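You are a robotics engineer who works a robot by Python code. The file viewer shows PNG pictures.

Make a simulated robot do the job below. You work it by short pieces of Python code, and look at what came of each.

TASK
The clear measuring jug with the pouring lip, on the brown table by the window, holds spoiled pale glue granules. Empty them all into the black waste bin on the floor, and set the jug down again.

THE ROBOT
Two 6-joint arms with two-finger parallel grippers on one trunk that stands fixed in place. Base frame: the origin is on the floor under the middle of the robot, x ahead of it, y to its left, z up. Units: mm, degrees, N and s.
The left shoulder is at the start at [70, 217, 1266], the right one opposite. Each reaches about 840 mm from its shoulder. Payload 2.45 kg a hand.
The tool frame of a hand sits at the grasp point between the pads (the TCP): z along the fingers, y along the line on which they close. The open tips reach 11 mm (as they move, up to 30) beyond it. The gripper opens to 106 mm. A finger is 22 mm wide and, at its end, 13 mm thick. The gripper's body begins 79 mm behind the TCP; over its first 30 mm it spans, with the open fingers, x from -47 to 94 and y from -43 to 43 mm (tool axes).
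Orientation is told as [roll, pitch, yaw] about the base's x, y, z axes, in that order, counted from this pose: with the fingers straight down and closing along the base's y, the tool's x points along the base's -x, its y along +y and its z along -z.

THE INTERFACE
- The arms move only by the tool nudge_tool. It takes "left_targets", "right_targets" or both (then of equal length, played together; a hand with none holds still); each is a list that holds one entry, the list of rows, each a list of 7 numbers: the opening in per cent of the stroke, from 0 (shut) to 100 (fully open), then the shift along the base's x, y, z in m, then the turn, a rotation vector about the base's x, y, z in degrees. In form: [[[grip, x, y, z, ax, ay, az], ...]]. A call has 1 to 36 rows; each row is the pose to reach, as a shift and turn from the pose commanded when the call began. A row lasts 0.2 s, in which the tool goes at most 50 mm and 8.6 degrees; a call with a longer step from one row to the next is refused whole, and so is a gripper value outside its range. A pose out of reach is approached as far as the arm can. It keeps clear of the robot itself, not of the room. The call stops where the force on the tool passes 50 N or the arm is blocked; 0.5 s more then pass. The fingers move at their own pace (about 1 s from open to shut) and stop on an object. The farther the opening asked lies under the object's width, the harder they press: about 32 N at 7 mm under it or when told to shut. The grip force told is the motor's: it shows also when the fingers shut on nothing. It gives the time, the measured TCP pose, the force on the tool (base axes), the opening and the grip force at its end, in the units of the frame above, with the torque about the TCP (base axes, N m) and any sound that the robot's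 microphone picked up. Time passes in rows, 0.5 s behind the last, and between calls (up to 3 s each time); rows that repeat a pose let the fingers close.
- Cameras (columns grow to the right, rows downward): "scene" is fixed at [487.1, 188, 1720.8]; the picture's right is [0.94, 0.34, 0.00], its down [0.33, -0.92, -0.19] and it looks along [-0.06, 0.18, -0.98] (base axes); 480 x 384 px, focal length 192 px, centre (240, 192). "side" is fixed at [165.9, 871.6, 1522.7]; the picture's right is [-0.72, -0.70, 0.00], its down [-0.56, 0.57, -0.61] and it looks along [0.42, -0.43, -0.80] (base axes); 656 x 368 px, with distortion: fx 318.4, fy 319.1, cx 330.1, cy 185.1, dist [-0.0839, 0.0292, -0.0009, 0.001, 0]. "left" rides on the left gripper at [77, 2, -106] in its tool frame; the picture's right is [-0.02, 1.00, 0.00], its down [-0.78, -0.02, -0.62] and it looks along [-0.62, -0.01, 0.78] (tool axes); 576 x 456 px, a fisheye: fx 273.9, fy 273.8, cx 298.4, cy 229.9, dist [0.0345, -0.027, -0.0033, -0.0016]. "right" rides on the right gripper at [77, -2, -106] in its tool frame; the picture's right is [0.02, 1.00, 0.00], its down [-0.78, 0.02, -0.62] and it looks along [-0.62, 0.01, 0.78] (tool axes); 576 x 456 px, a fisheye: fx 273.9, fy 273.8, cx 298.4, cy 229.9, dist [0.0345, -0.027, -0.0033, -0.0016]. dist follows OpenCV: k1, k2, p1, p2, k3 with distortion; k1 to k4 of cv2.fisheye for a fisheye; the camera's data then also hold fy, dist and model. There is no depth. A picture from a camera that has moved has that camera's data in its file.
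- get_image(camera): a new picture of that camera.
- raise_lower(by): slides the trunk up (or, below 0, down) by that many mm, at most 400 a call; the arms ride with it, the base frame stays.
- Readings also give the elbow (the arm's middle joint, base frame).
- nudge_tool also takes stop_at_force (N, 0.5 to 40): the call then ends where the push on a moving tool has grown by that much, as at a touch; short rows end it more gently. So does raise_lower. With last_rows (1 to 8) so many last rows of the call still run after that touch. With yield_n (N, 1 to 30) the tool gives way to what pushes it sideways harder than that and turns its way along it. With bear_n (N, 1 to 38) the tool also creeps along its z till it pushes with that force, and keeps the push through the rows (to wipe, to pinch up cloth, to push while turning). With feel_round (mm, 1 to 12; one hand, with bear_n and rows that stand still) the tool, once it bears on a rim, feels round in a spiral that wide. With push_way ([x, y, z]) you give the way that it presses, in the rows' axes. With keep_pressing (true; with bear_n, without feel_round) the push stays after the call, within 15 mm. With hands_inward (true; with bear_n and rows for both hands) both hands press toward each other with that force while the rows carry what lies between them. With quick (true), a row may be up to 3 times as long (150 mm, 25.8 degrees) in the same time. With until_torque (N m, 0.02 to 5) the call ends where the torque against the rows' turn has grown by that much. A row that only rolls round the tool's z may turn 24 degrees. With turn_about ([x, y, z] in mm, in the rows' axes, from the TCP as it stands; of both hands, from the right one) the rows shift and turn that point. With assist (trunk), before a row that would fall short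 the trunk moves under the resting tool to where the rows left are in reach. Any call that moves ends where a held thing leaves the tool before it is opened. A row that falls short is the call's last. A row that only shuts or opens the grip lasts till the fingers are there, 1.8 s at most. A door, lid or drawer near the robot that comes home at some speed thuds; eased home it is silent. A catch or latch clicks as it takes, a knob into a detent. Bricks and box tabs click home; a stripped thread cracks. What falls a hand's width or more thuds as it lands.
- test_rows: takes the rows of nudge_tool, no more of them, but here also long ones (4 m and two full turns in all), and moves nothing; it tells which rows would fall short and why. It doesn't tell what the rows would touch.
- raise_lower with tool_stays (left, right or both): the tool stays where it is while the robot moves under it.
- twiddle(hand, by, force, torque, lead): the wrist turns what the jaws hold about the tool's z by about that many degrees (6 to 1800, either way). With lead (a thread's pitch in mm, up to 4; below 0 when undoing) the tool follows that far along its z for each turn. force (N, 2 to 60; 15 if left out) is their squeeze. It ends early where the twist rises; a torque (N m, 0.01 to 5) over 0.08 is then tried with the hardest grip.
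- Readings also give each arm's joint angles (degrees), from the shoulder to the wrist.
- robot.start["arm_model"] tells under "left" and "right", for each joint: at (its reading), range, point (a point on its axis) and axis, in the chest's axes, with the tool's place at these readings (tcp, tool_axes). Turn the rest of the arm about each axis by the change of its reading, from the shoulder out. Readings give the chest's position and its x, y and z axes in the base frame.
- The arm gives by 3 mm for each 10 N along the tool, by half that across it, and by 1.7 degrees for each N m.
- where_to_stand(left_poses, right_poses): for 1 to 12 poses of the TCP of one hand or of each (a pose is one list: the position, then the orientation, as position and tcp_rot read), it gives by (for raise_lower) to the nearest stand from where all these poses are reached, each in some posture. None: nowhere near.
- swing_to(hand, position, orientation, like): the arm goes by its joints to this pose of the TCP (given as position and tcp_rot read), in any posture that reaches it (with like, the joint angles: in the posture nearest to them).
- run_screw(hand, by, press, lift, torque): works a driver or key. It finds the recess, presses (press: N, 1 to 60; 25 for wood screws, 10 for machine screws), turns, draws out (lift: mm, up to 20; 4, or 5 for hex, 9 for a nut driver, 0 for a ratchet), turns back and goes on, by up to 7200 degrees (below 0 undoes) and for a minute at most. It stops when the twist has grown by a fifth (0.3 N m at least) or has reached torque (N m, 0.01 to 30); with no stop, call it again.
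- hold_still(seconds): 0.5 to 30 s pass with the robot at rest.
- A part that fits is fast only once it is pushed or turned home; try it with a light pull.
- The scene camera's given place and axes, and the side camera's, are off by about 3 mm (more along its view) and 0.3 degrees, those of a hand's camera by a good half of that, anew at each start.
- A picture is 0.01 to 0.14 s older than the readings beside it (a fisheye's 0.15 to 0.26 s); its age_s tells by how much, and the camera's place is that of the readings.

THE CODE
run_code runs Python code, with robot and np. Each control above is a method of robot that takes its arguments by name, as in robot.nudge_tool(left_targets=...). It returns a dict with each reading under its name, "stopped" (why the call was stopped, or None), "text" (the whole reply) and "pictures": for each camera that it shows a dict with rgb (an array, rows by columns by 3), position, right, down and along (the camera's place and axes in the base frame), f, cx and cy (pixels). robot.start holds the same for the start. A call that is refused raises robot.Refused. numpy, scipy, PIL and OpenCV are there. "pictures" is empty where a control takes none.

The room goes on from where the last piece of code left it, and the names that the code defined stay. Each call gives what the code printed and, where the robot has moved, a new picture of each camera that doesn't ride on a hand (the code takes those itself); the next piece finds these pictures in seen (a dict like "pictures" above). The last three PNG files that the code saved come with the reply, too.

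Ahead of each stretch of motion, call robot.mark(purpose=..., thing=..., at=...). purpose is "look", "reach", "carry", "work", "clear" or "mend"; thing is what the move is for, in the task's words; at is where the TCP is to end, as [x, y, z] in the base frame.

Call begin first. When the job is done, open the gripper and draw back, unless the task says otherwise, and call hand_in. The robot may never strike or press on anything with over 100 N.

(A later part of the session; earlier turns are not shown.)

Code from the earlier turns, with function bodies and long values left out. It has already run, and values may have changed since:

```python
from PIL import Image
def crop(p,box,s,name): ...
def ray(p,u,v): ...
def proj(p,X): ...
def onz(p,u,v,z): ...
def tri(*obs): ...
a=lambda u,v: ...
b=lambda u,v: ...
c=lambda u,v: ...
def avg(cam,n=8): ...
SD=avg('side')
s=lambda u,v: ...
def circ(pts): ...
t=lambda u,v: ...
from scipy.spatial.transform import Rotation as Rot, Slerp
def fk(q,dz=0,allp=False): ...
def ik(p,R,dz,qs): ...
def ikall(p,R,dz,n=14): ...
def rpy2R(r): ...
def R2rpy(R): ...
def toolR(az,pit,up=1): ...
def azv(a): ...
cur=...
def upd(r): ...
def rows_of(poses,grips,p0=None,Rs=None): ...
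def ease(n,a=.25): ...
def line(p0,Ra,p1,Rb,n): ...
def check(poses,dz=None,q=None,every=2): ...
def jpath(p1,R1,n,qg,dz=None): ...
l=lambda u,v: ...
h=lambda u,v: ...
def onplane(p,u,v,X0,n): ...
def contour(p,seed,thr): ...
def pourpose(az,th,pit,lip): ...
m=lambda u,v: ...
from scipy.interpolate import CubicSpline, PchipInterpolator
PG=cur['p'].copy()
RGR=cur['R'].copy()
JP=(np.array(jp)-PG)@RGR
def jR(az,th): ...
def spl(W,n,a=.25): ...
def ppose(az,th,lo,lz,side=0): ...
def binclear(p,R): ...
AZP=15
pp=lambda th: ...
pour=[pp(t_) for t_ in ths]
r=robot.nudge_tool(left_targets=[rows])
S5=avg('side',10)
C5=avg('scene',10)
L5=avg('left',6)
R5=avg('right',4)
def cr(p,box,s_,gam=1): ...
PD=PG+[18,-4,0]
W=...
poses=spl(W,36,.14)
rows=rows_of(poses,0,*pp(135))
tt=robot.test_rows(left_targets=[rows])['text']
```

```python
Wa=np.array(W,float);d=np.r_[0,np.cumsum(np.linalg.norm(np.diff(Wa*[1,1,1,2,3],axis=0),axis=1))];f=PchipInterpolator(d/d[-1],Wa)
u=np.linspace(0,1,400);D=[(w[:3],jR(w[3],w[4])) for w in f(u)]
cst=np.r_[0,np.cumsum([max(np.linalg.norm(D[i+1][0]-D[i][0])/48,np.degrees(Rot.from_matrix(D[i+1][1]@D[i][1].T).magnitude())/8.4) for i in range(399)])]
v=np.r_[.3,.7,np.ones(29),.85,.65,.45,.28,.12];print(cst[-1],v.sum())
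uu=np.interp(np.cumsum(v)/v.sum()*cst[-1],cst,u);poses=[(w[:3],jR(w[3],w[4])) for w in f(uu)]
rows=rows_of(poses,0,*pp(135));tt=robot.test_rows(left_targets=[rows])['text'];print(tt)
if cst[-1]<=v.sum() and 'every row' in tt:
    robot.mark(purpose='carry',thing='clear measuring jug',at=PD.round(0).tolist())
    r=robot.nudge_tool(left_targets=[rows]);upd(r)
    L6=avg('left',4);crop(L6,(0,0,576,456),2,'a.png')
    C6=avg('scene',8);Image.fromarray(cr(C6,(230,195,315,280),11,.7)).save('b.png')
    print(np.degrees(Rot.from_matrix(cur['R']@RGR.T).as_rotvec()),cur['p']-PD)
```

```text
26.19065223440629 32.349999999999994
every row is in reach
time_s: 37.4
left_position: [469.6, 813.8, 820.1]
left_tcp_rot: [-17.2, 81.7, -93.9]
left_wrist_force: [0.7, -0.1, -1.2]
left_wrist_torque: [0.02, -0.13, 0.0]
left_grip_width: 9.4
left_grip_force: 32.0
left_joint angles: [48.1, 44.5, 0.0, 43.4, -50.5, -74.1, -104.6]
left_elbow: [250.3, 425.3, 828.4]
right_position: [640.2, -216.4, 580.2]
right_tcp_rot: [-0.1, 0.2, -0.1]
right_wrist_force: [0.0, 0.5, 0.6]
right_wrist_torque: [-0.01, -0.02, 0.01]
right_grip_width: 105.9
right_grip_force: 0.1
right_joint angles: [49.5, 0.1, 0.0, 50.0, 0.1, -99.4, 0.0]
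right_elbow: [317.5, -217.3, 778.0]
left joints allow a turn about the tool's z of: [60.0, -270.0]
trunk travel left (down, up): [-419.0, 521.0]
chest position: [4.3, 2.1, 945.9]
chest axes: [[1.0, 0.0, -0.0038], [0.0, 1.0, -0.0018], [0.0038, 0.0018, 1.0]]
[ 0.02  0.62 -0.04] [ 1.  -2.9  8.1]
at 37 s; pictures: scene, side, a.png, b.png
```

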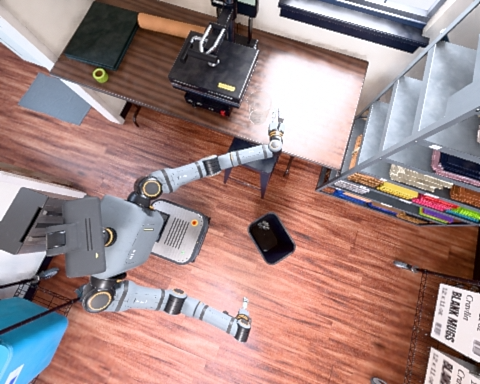

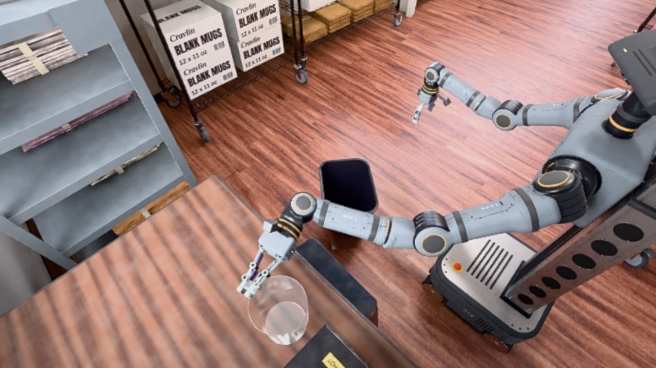

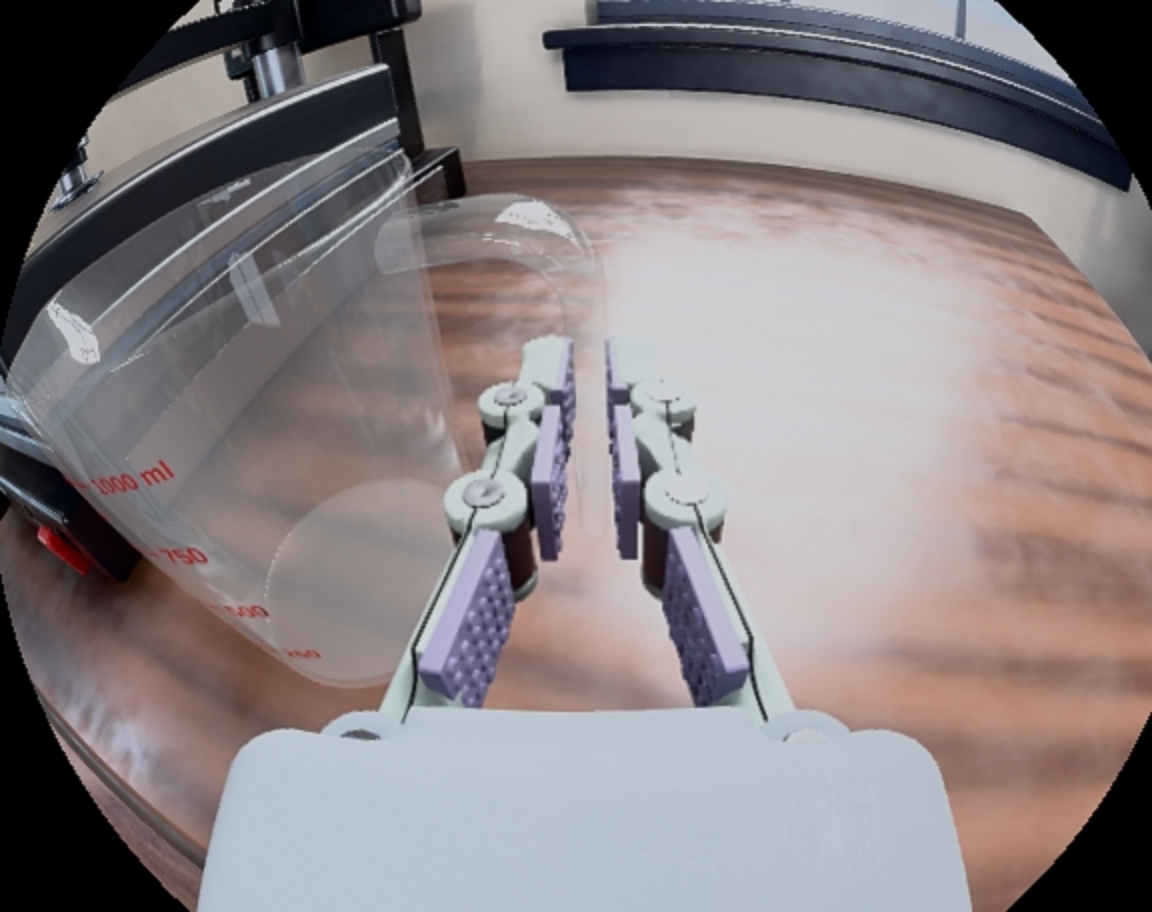

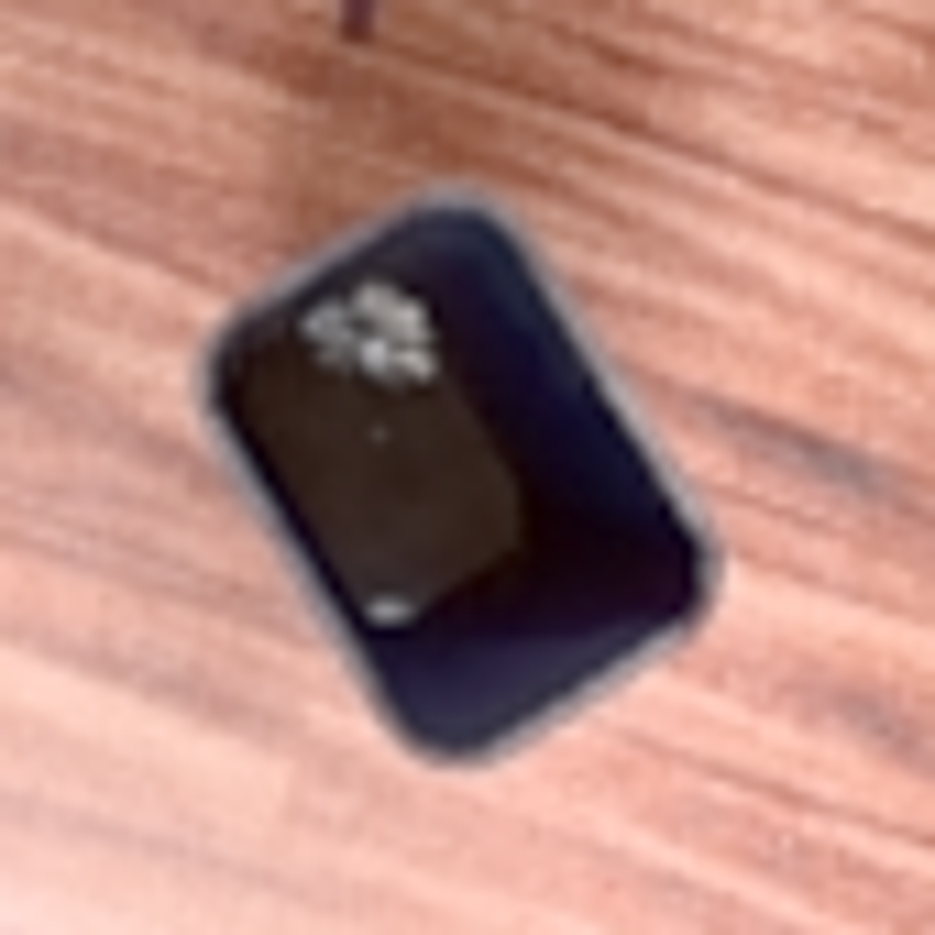

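```python
rows=[[0,0,0,-z_/1000,0,0,0] for z_ in (3,5.5,7.5,9,10.5)]
r=robot.nudge_tool(left_targets=[rows],stop_at_force=2.5);upd(r)
```

```text
time_s: 39.4
left_position: [469.3, 815.1, 812.3]
left_tcp_rot: [-17.9, 81.6, -94.6]
left_wrist_force: [-0.2, 0.3, -0.3]
left_wrist_torque: [-0.01, -0.07, -0.01]
left_grip_width: 9.4
left_grip_force: 31.8
left_joint angles: [47.9, 44.2, 0.0, 42.0, -51.1, -73.4, -103.2]
left_elbow: [249.0, 422.9, 826.9]
right_position: [640.1, -216.3, 580.1]
right_tcp_rot: [-0.1, 0.2, -0.1]
right_wrist_force: [-1.3, 0.6, -0.5]
right_wrist_torque: [-0.03, 0.0, 0.02]
right_grip_width: 105.9
right_grip_force: 0.0
right_joint angles: [49.5, 0.0, 0.0, 50.0, 0.1, -99.4, 0.0]
right_elbow: [314.5, -220.1, 772.9]
left joints allow a turn about the tool's z of: [70.0, -270.0]
trunk travel left (down, up): [-419.0, 521.0]
chest position: [4.2, 1.8, 945.9]
chest axes: [[1.0, 0.0, -0.0037], [0.0, 1.0, -0.0015], [0.0037, 0.0015, 1.0]]
stopped in row 5 (left hand): the force on the tool changed by as much as was asked; the commanded pose now lies on the row's line, as far along as the tool got
at 39 s; pictures: scene, side
```

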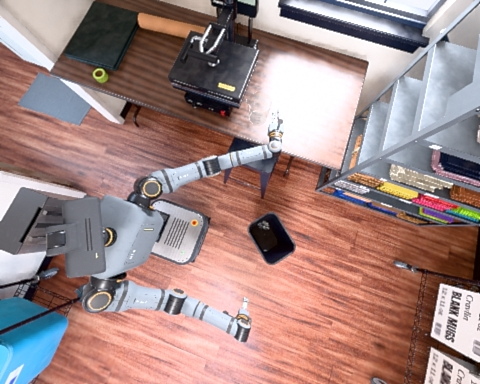

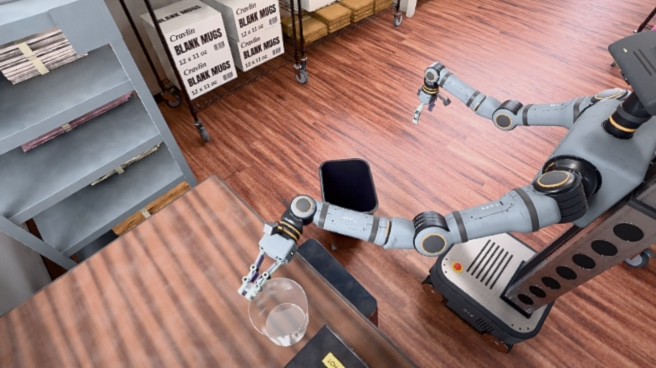

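```python
zt=cur['R'][:,2]
ds=[0,5,16,32,52,76,102,126,146,160,168,171];gs=[24]*6+[35,55,75,95,100,100]
rows=[[g,*(-zt*d_/1000).tolist(),0,0,0] for d_,g in zip(ds,gs)]
tt=robot.test_rows(left_targets=[rows])['text'];print(tt)
if 'every row' in tt:
    robot.mark(purpose='clear',thing='clear measuring jug',at=(cur['p']-171*zt).round(0).tolist())
    r=robot.nudge_tool(left_targets=[rows]);upd(r)
    L7=avg('left',4);crop(L7,(0,0,576,456),2,'a.png')
    S7=avg('side',6);crop(S7,(180,140,440,368),4,'b.png')
```

```text
every row is in reach
time_s: 43.0
left_position: [506.4, 652.6, 833.8]
left_tcp_rot: [-16.6, 81.8, -93.2]
left_wrist_force: [0.1, -0.4, 0.2]
left_wrist_torque: [0.0, -0.01, -0.02]
left_grip_width: 105.8
left_grip_force: 0.0
left_joint angles: [39.4, 31.6, 0.0, 70.6, -57.7, -95.5, -114.0]
left_elbow: [251.5, 372.0, 772.4]
right_position: [640.1, -216.4, 580.1]
right_tcp_rot: [-0.1, 0.2, -0.1]
right_wrist_force: [-0.8, 0.2, -0.2]
right_wrist_torque: [0.03, -0.03, -0.02]
right_grip_width: 105.9
right_grip_force: 0.1
right_joint angles: [49.5, 0.0, 0.0, 50.0, 0.0, -99.4, 0.0]
right_elbow: [315.6, -219.2, 775.2]
left joints allow a turn about the tool's z of: [50.0, -280.0]
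trunk travel left (down, up): [-419.0, 521.0]
chest position: [3.8, 0.1, 945.8]
chest axes: [[1.0, 0.0, -0.0038], [0.0, 1.0, -0.001], [0.0038, 0.001, 1.0]]
at 43 s; pictures: scene, side, a.png, b.png
```

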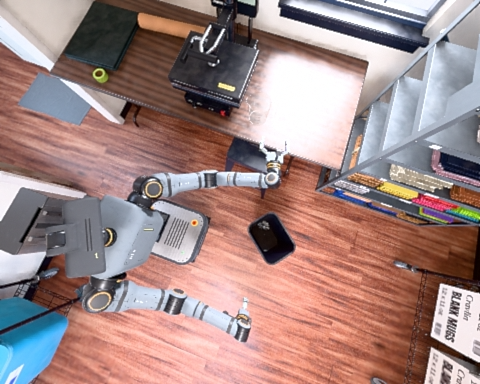

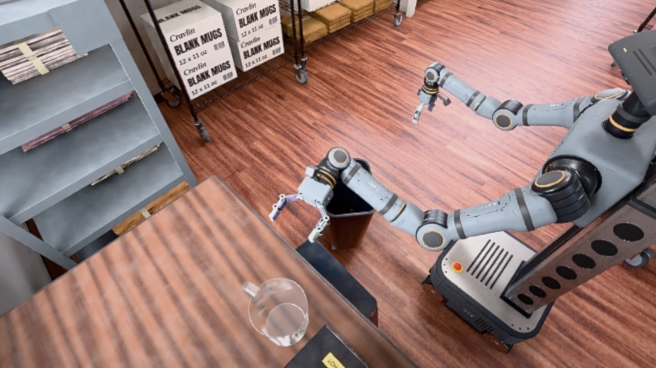

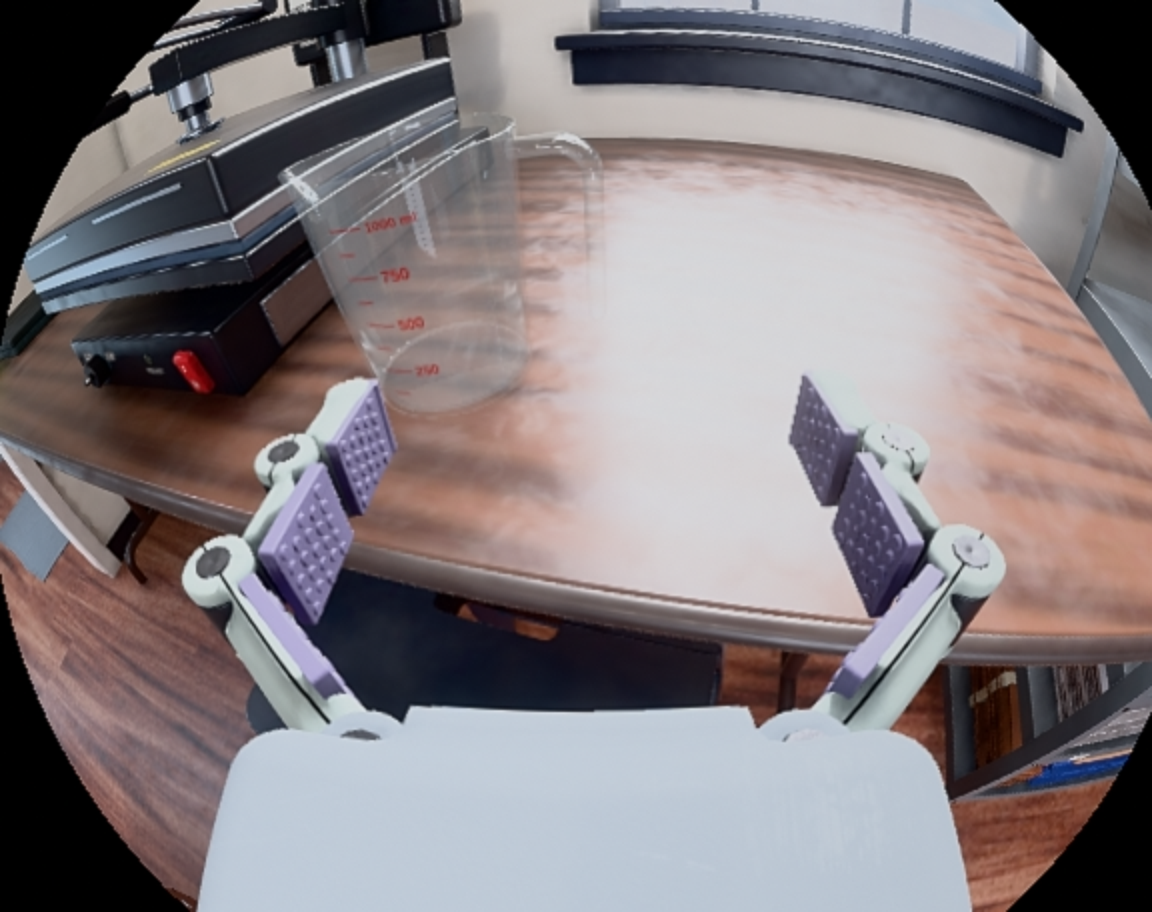

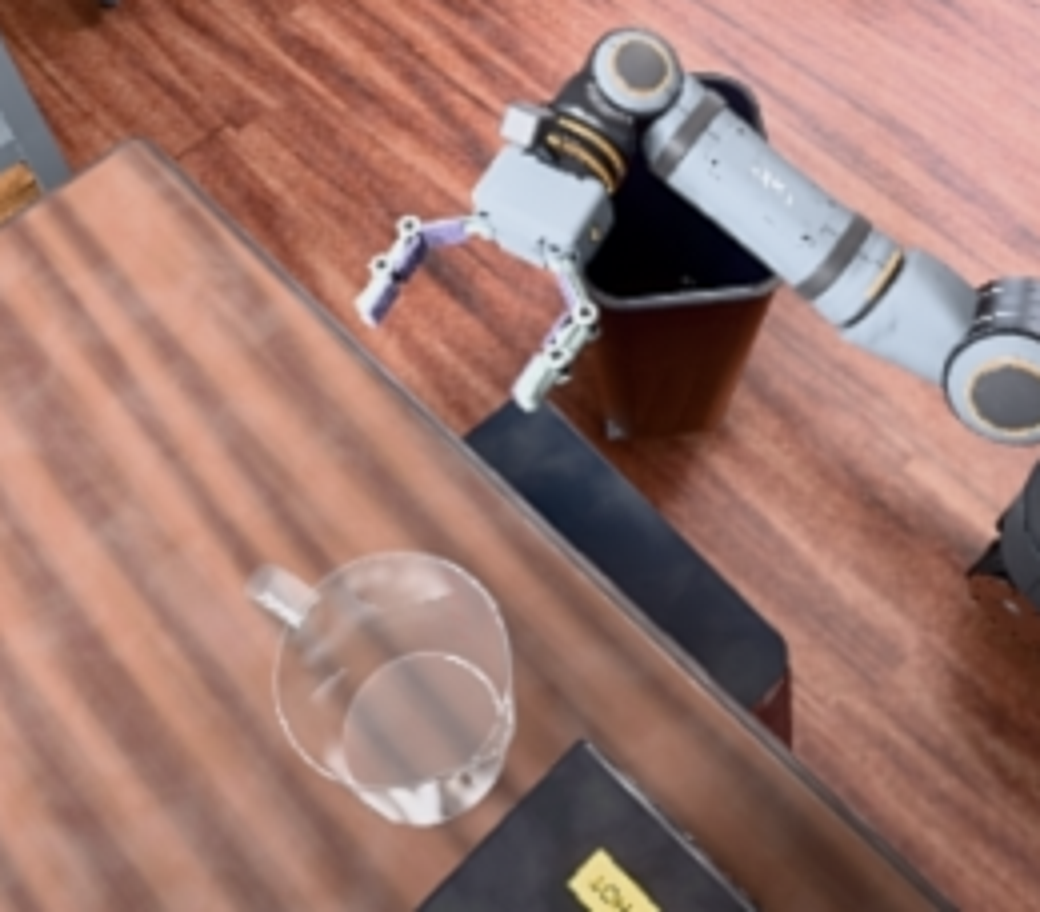

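Request:
hand_in()

```text
Handed in.
```

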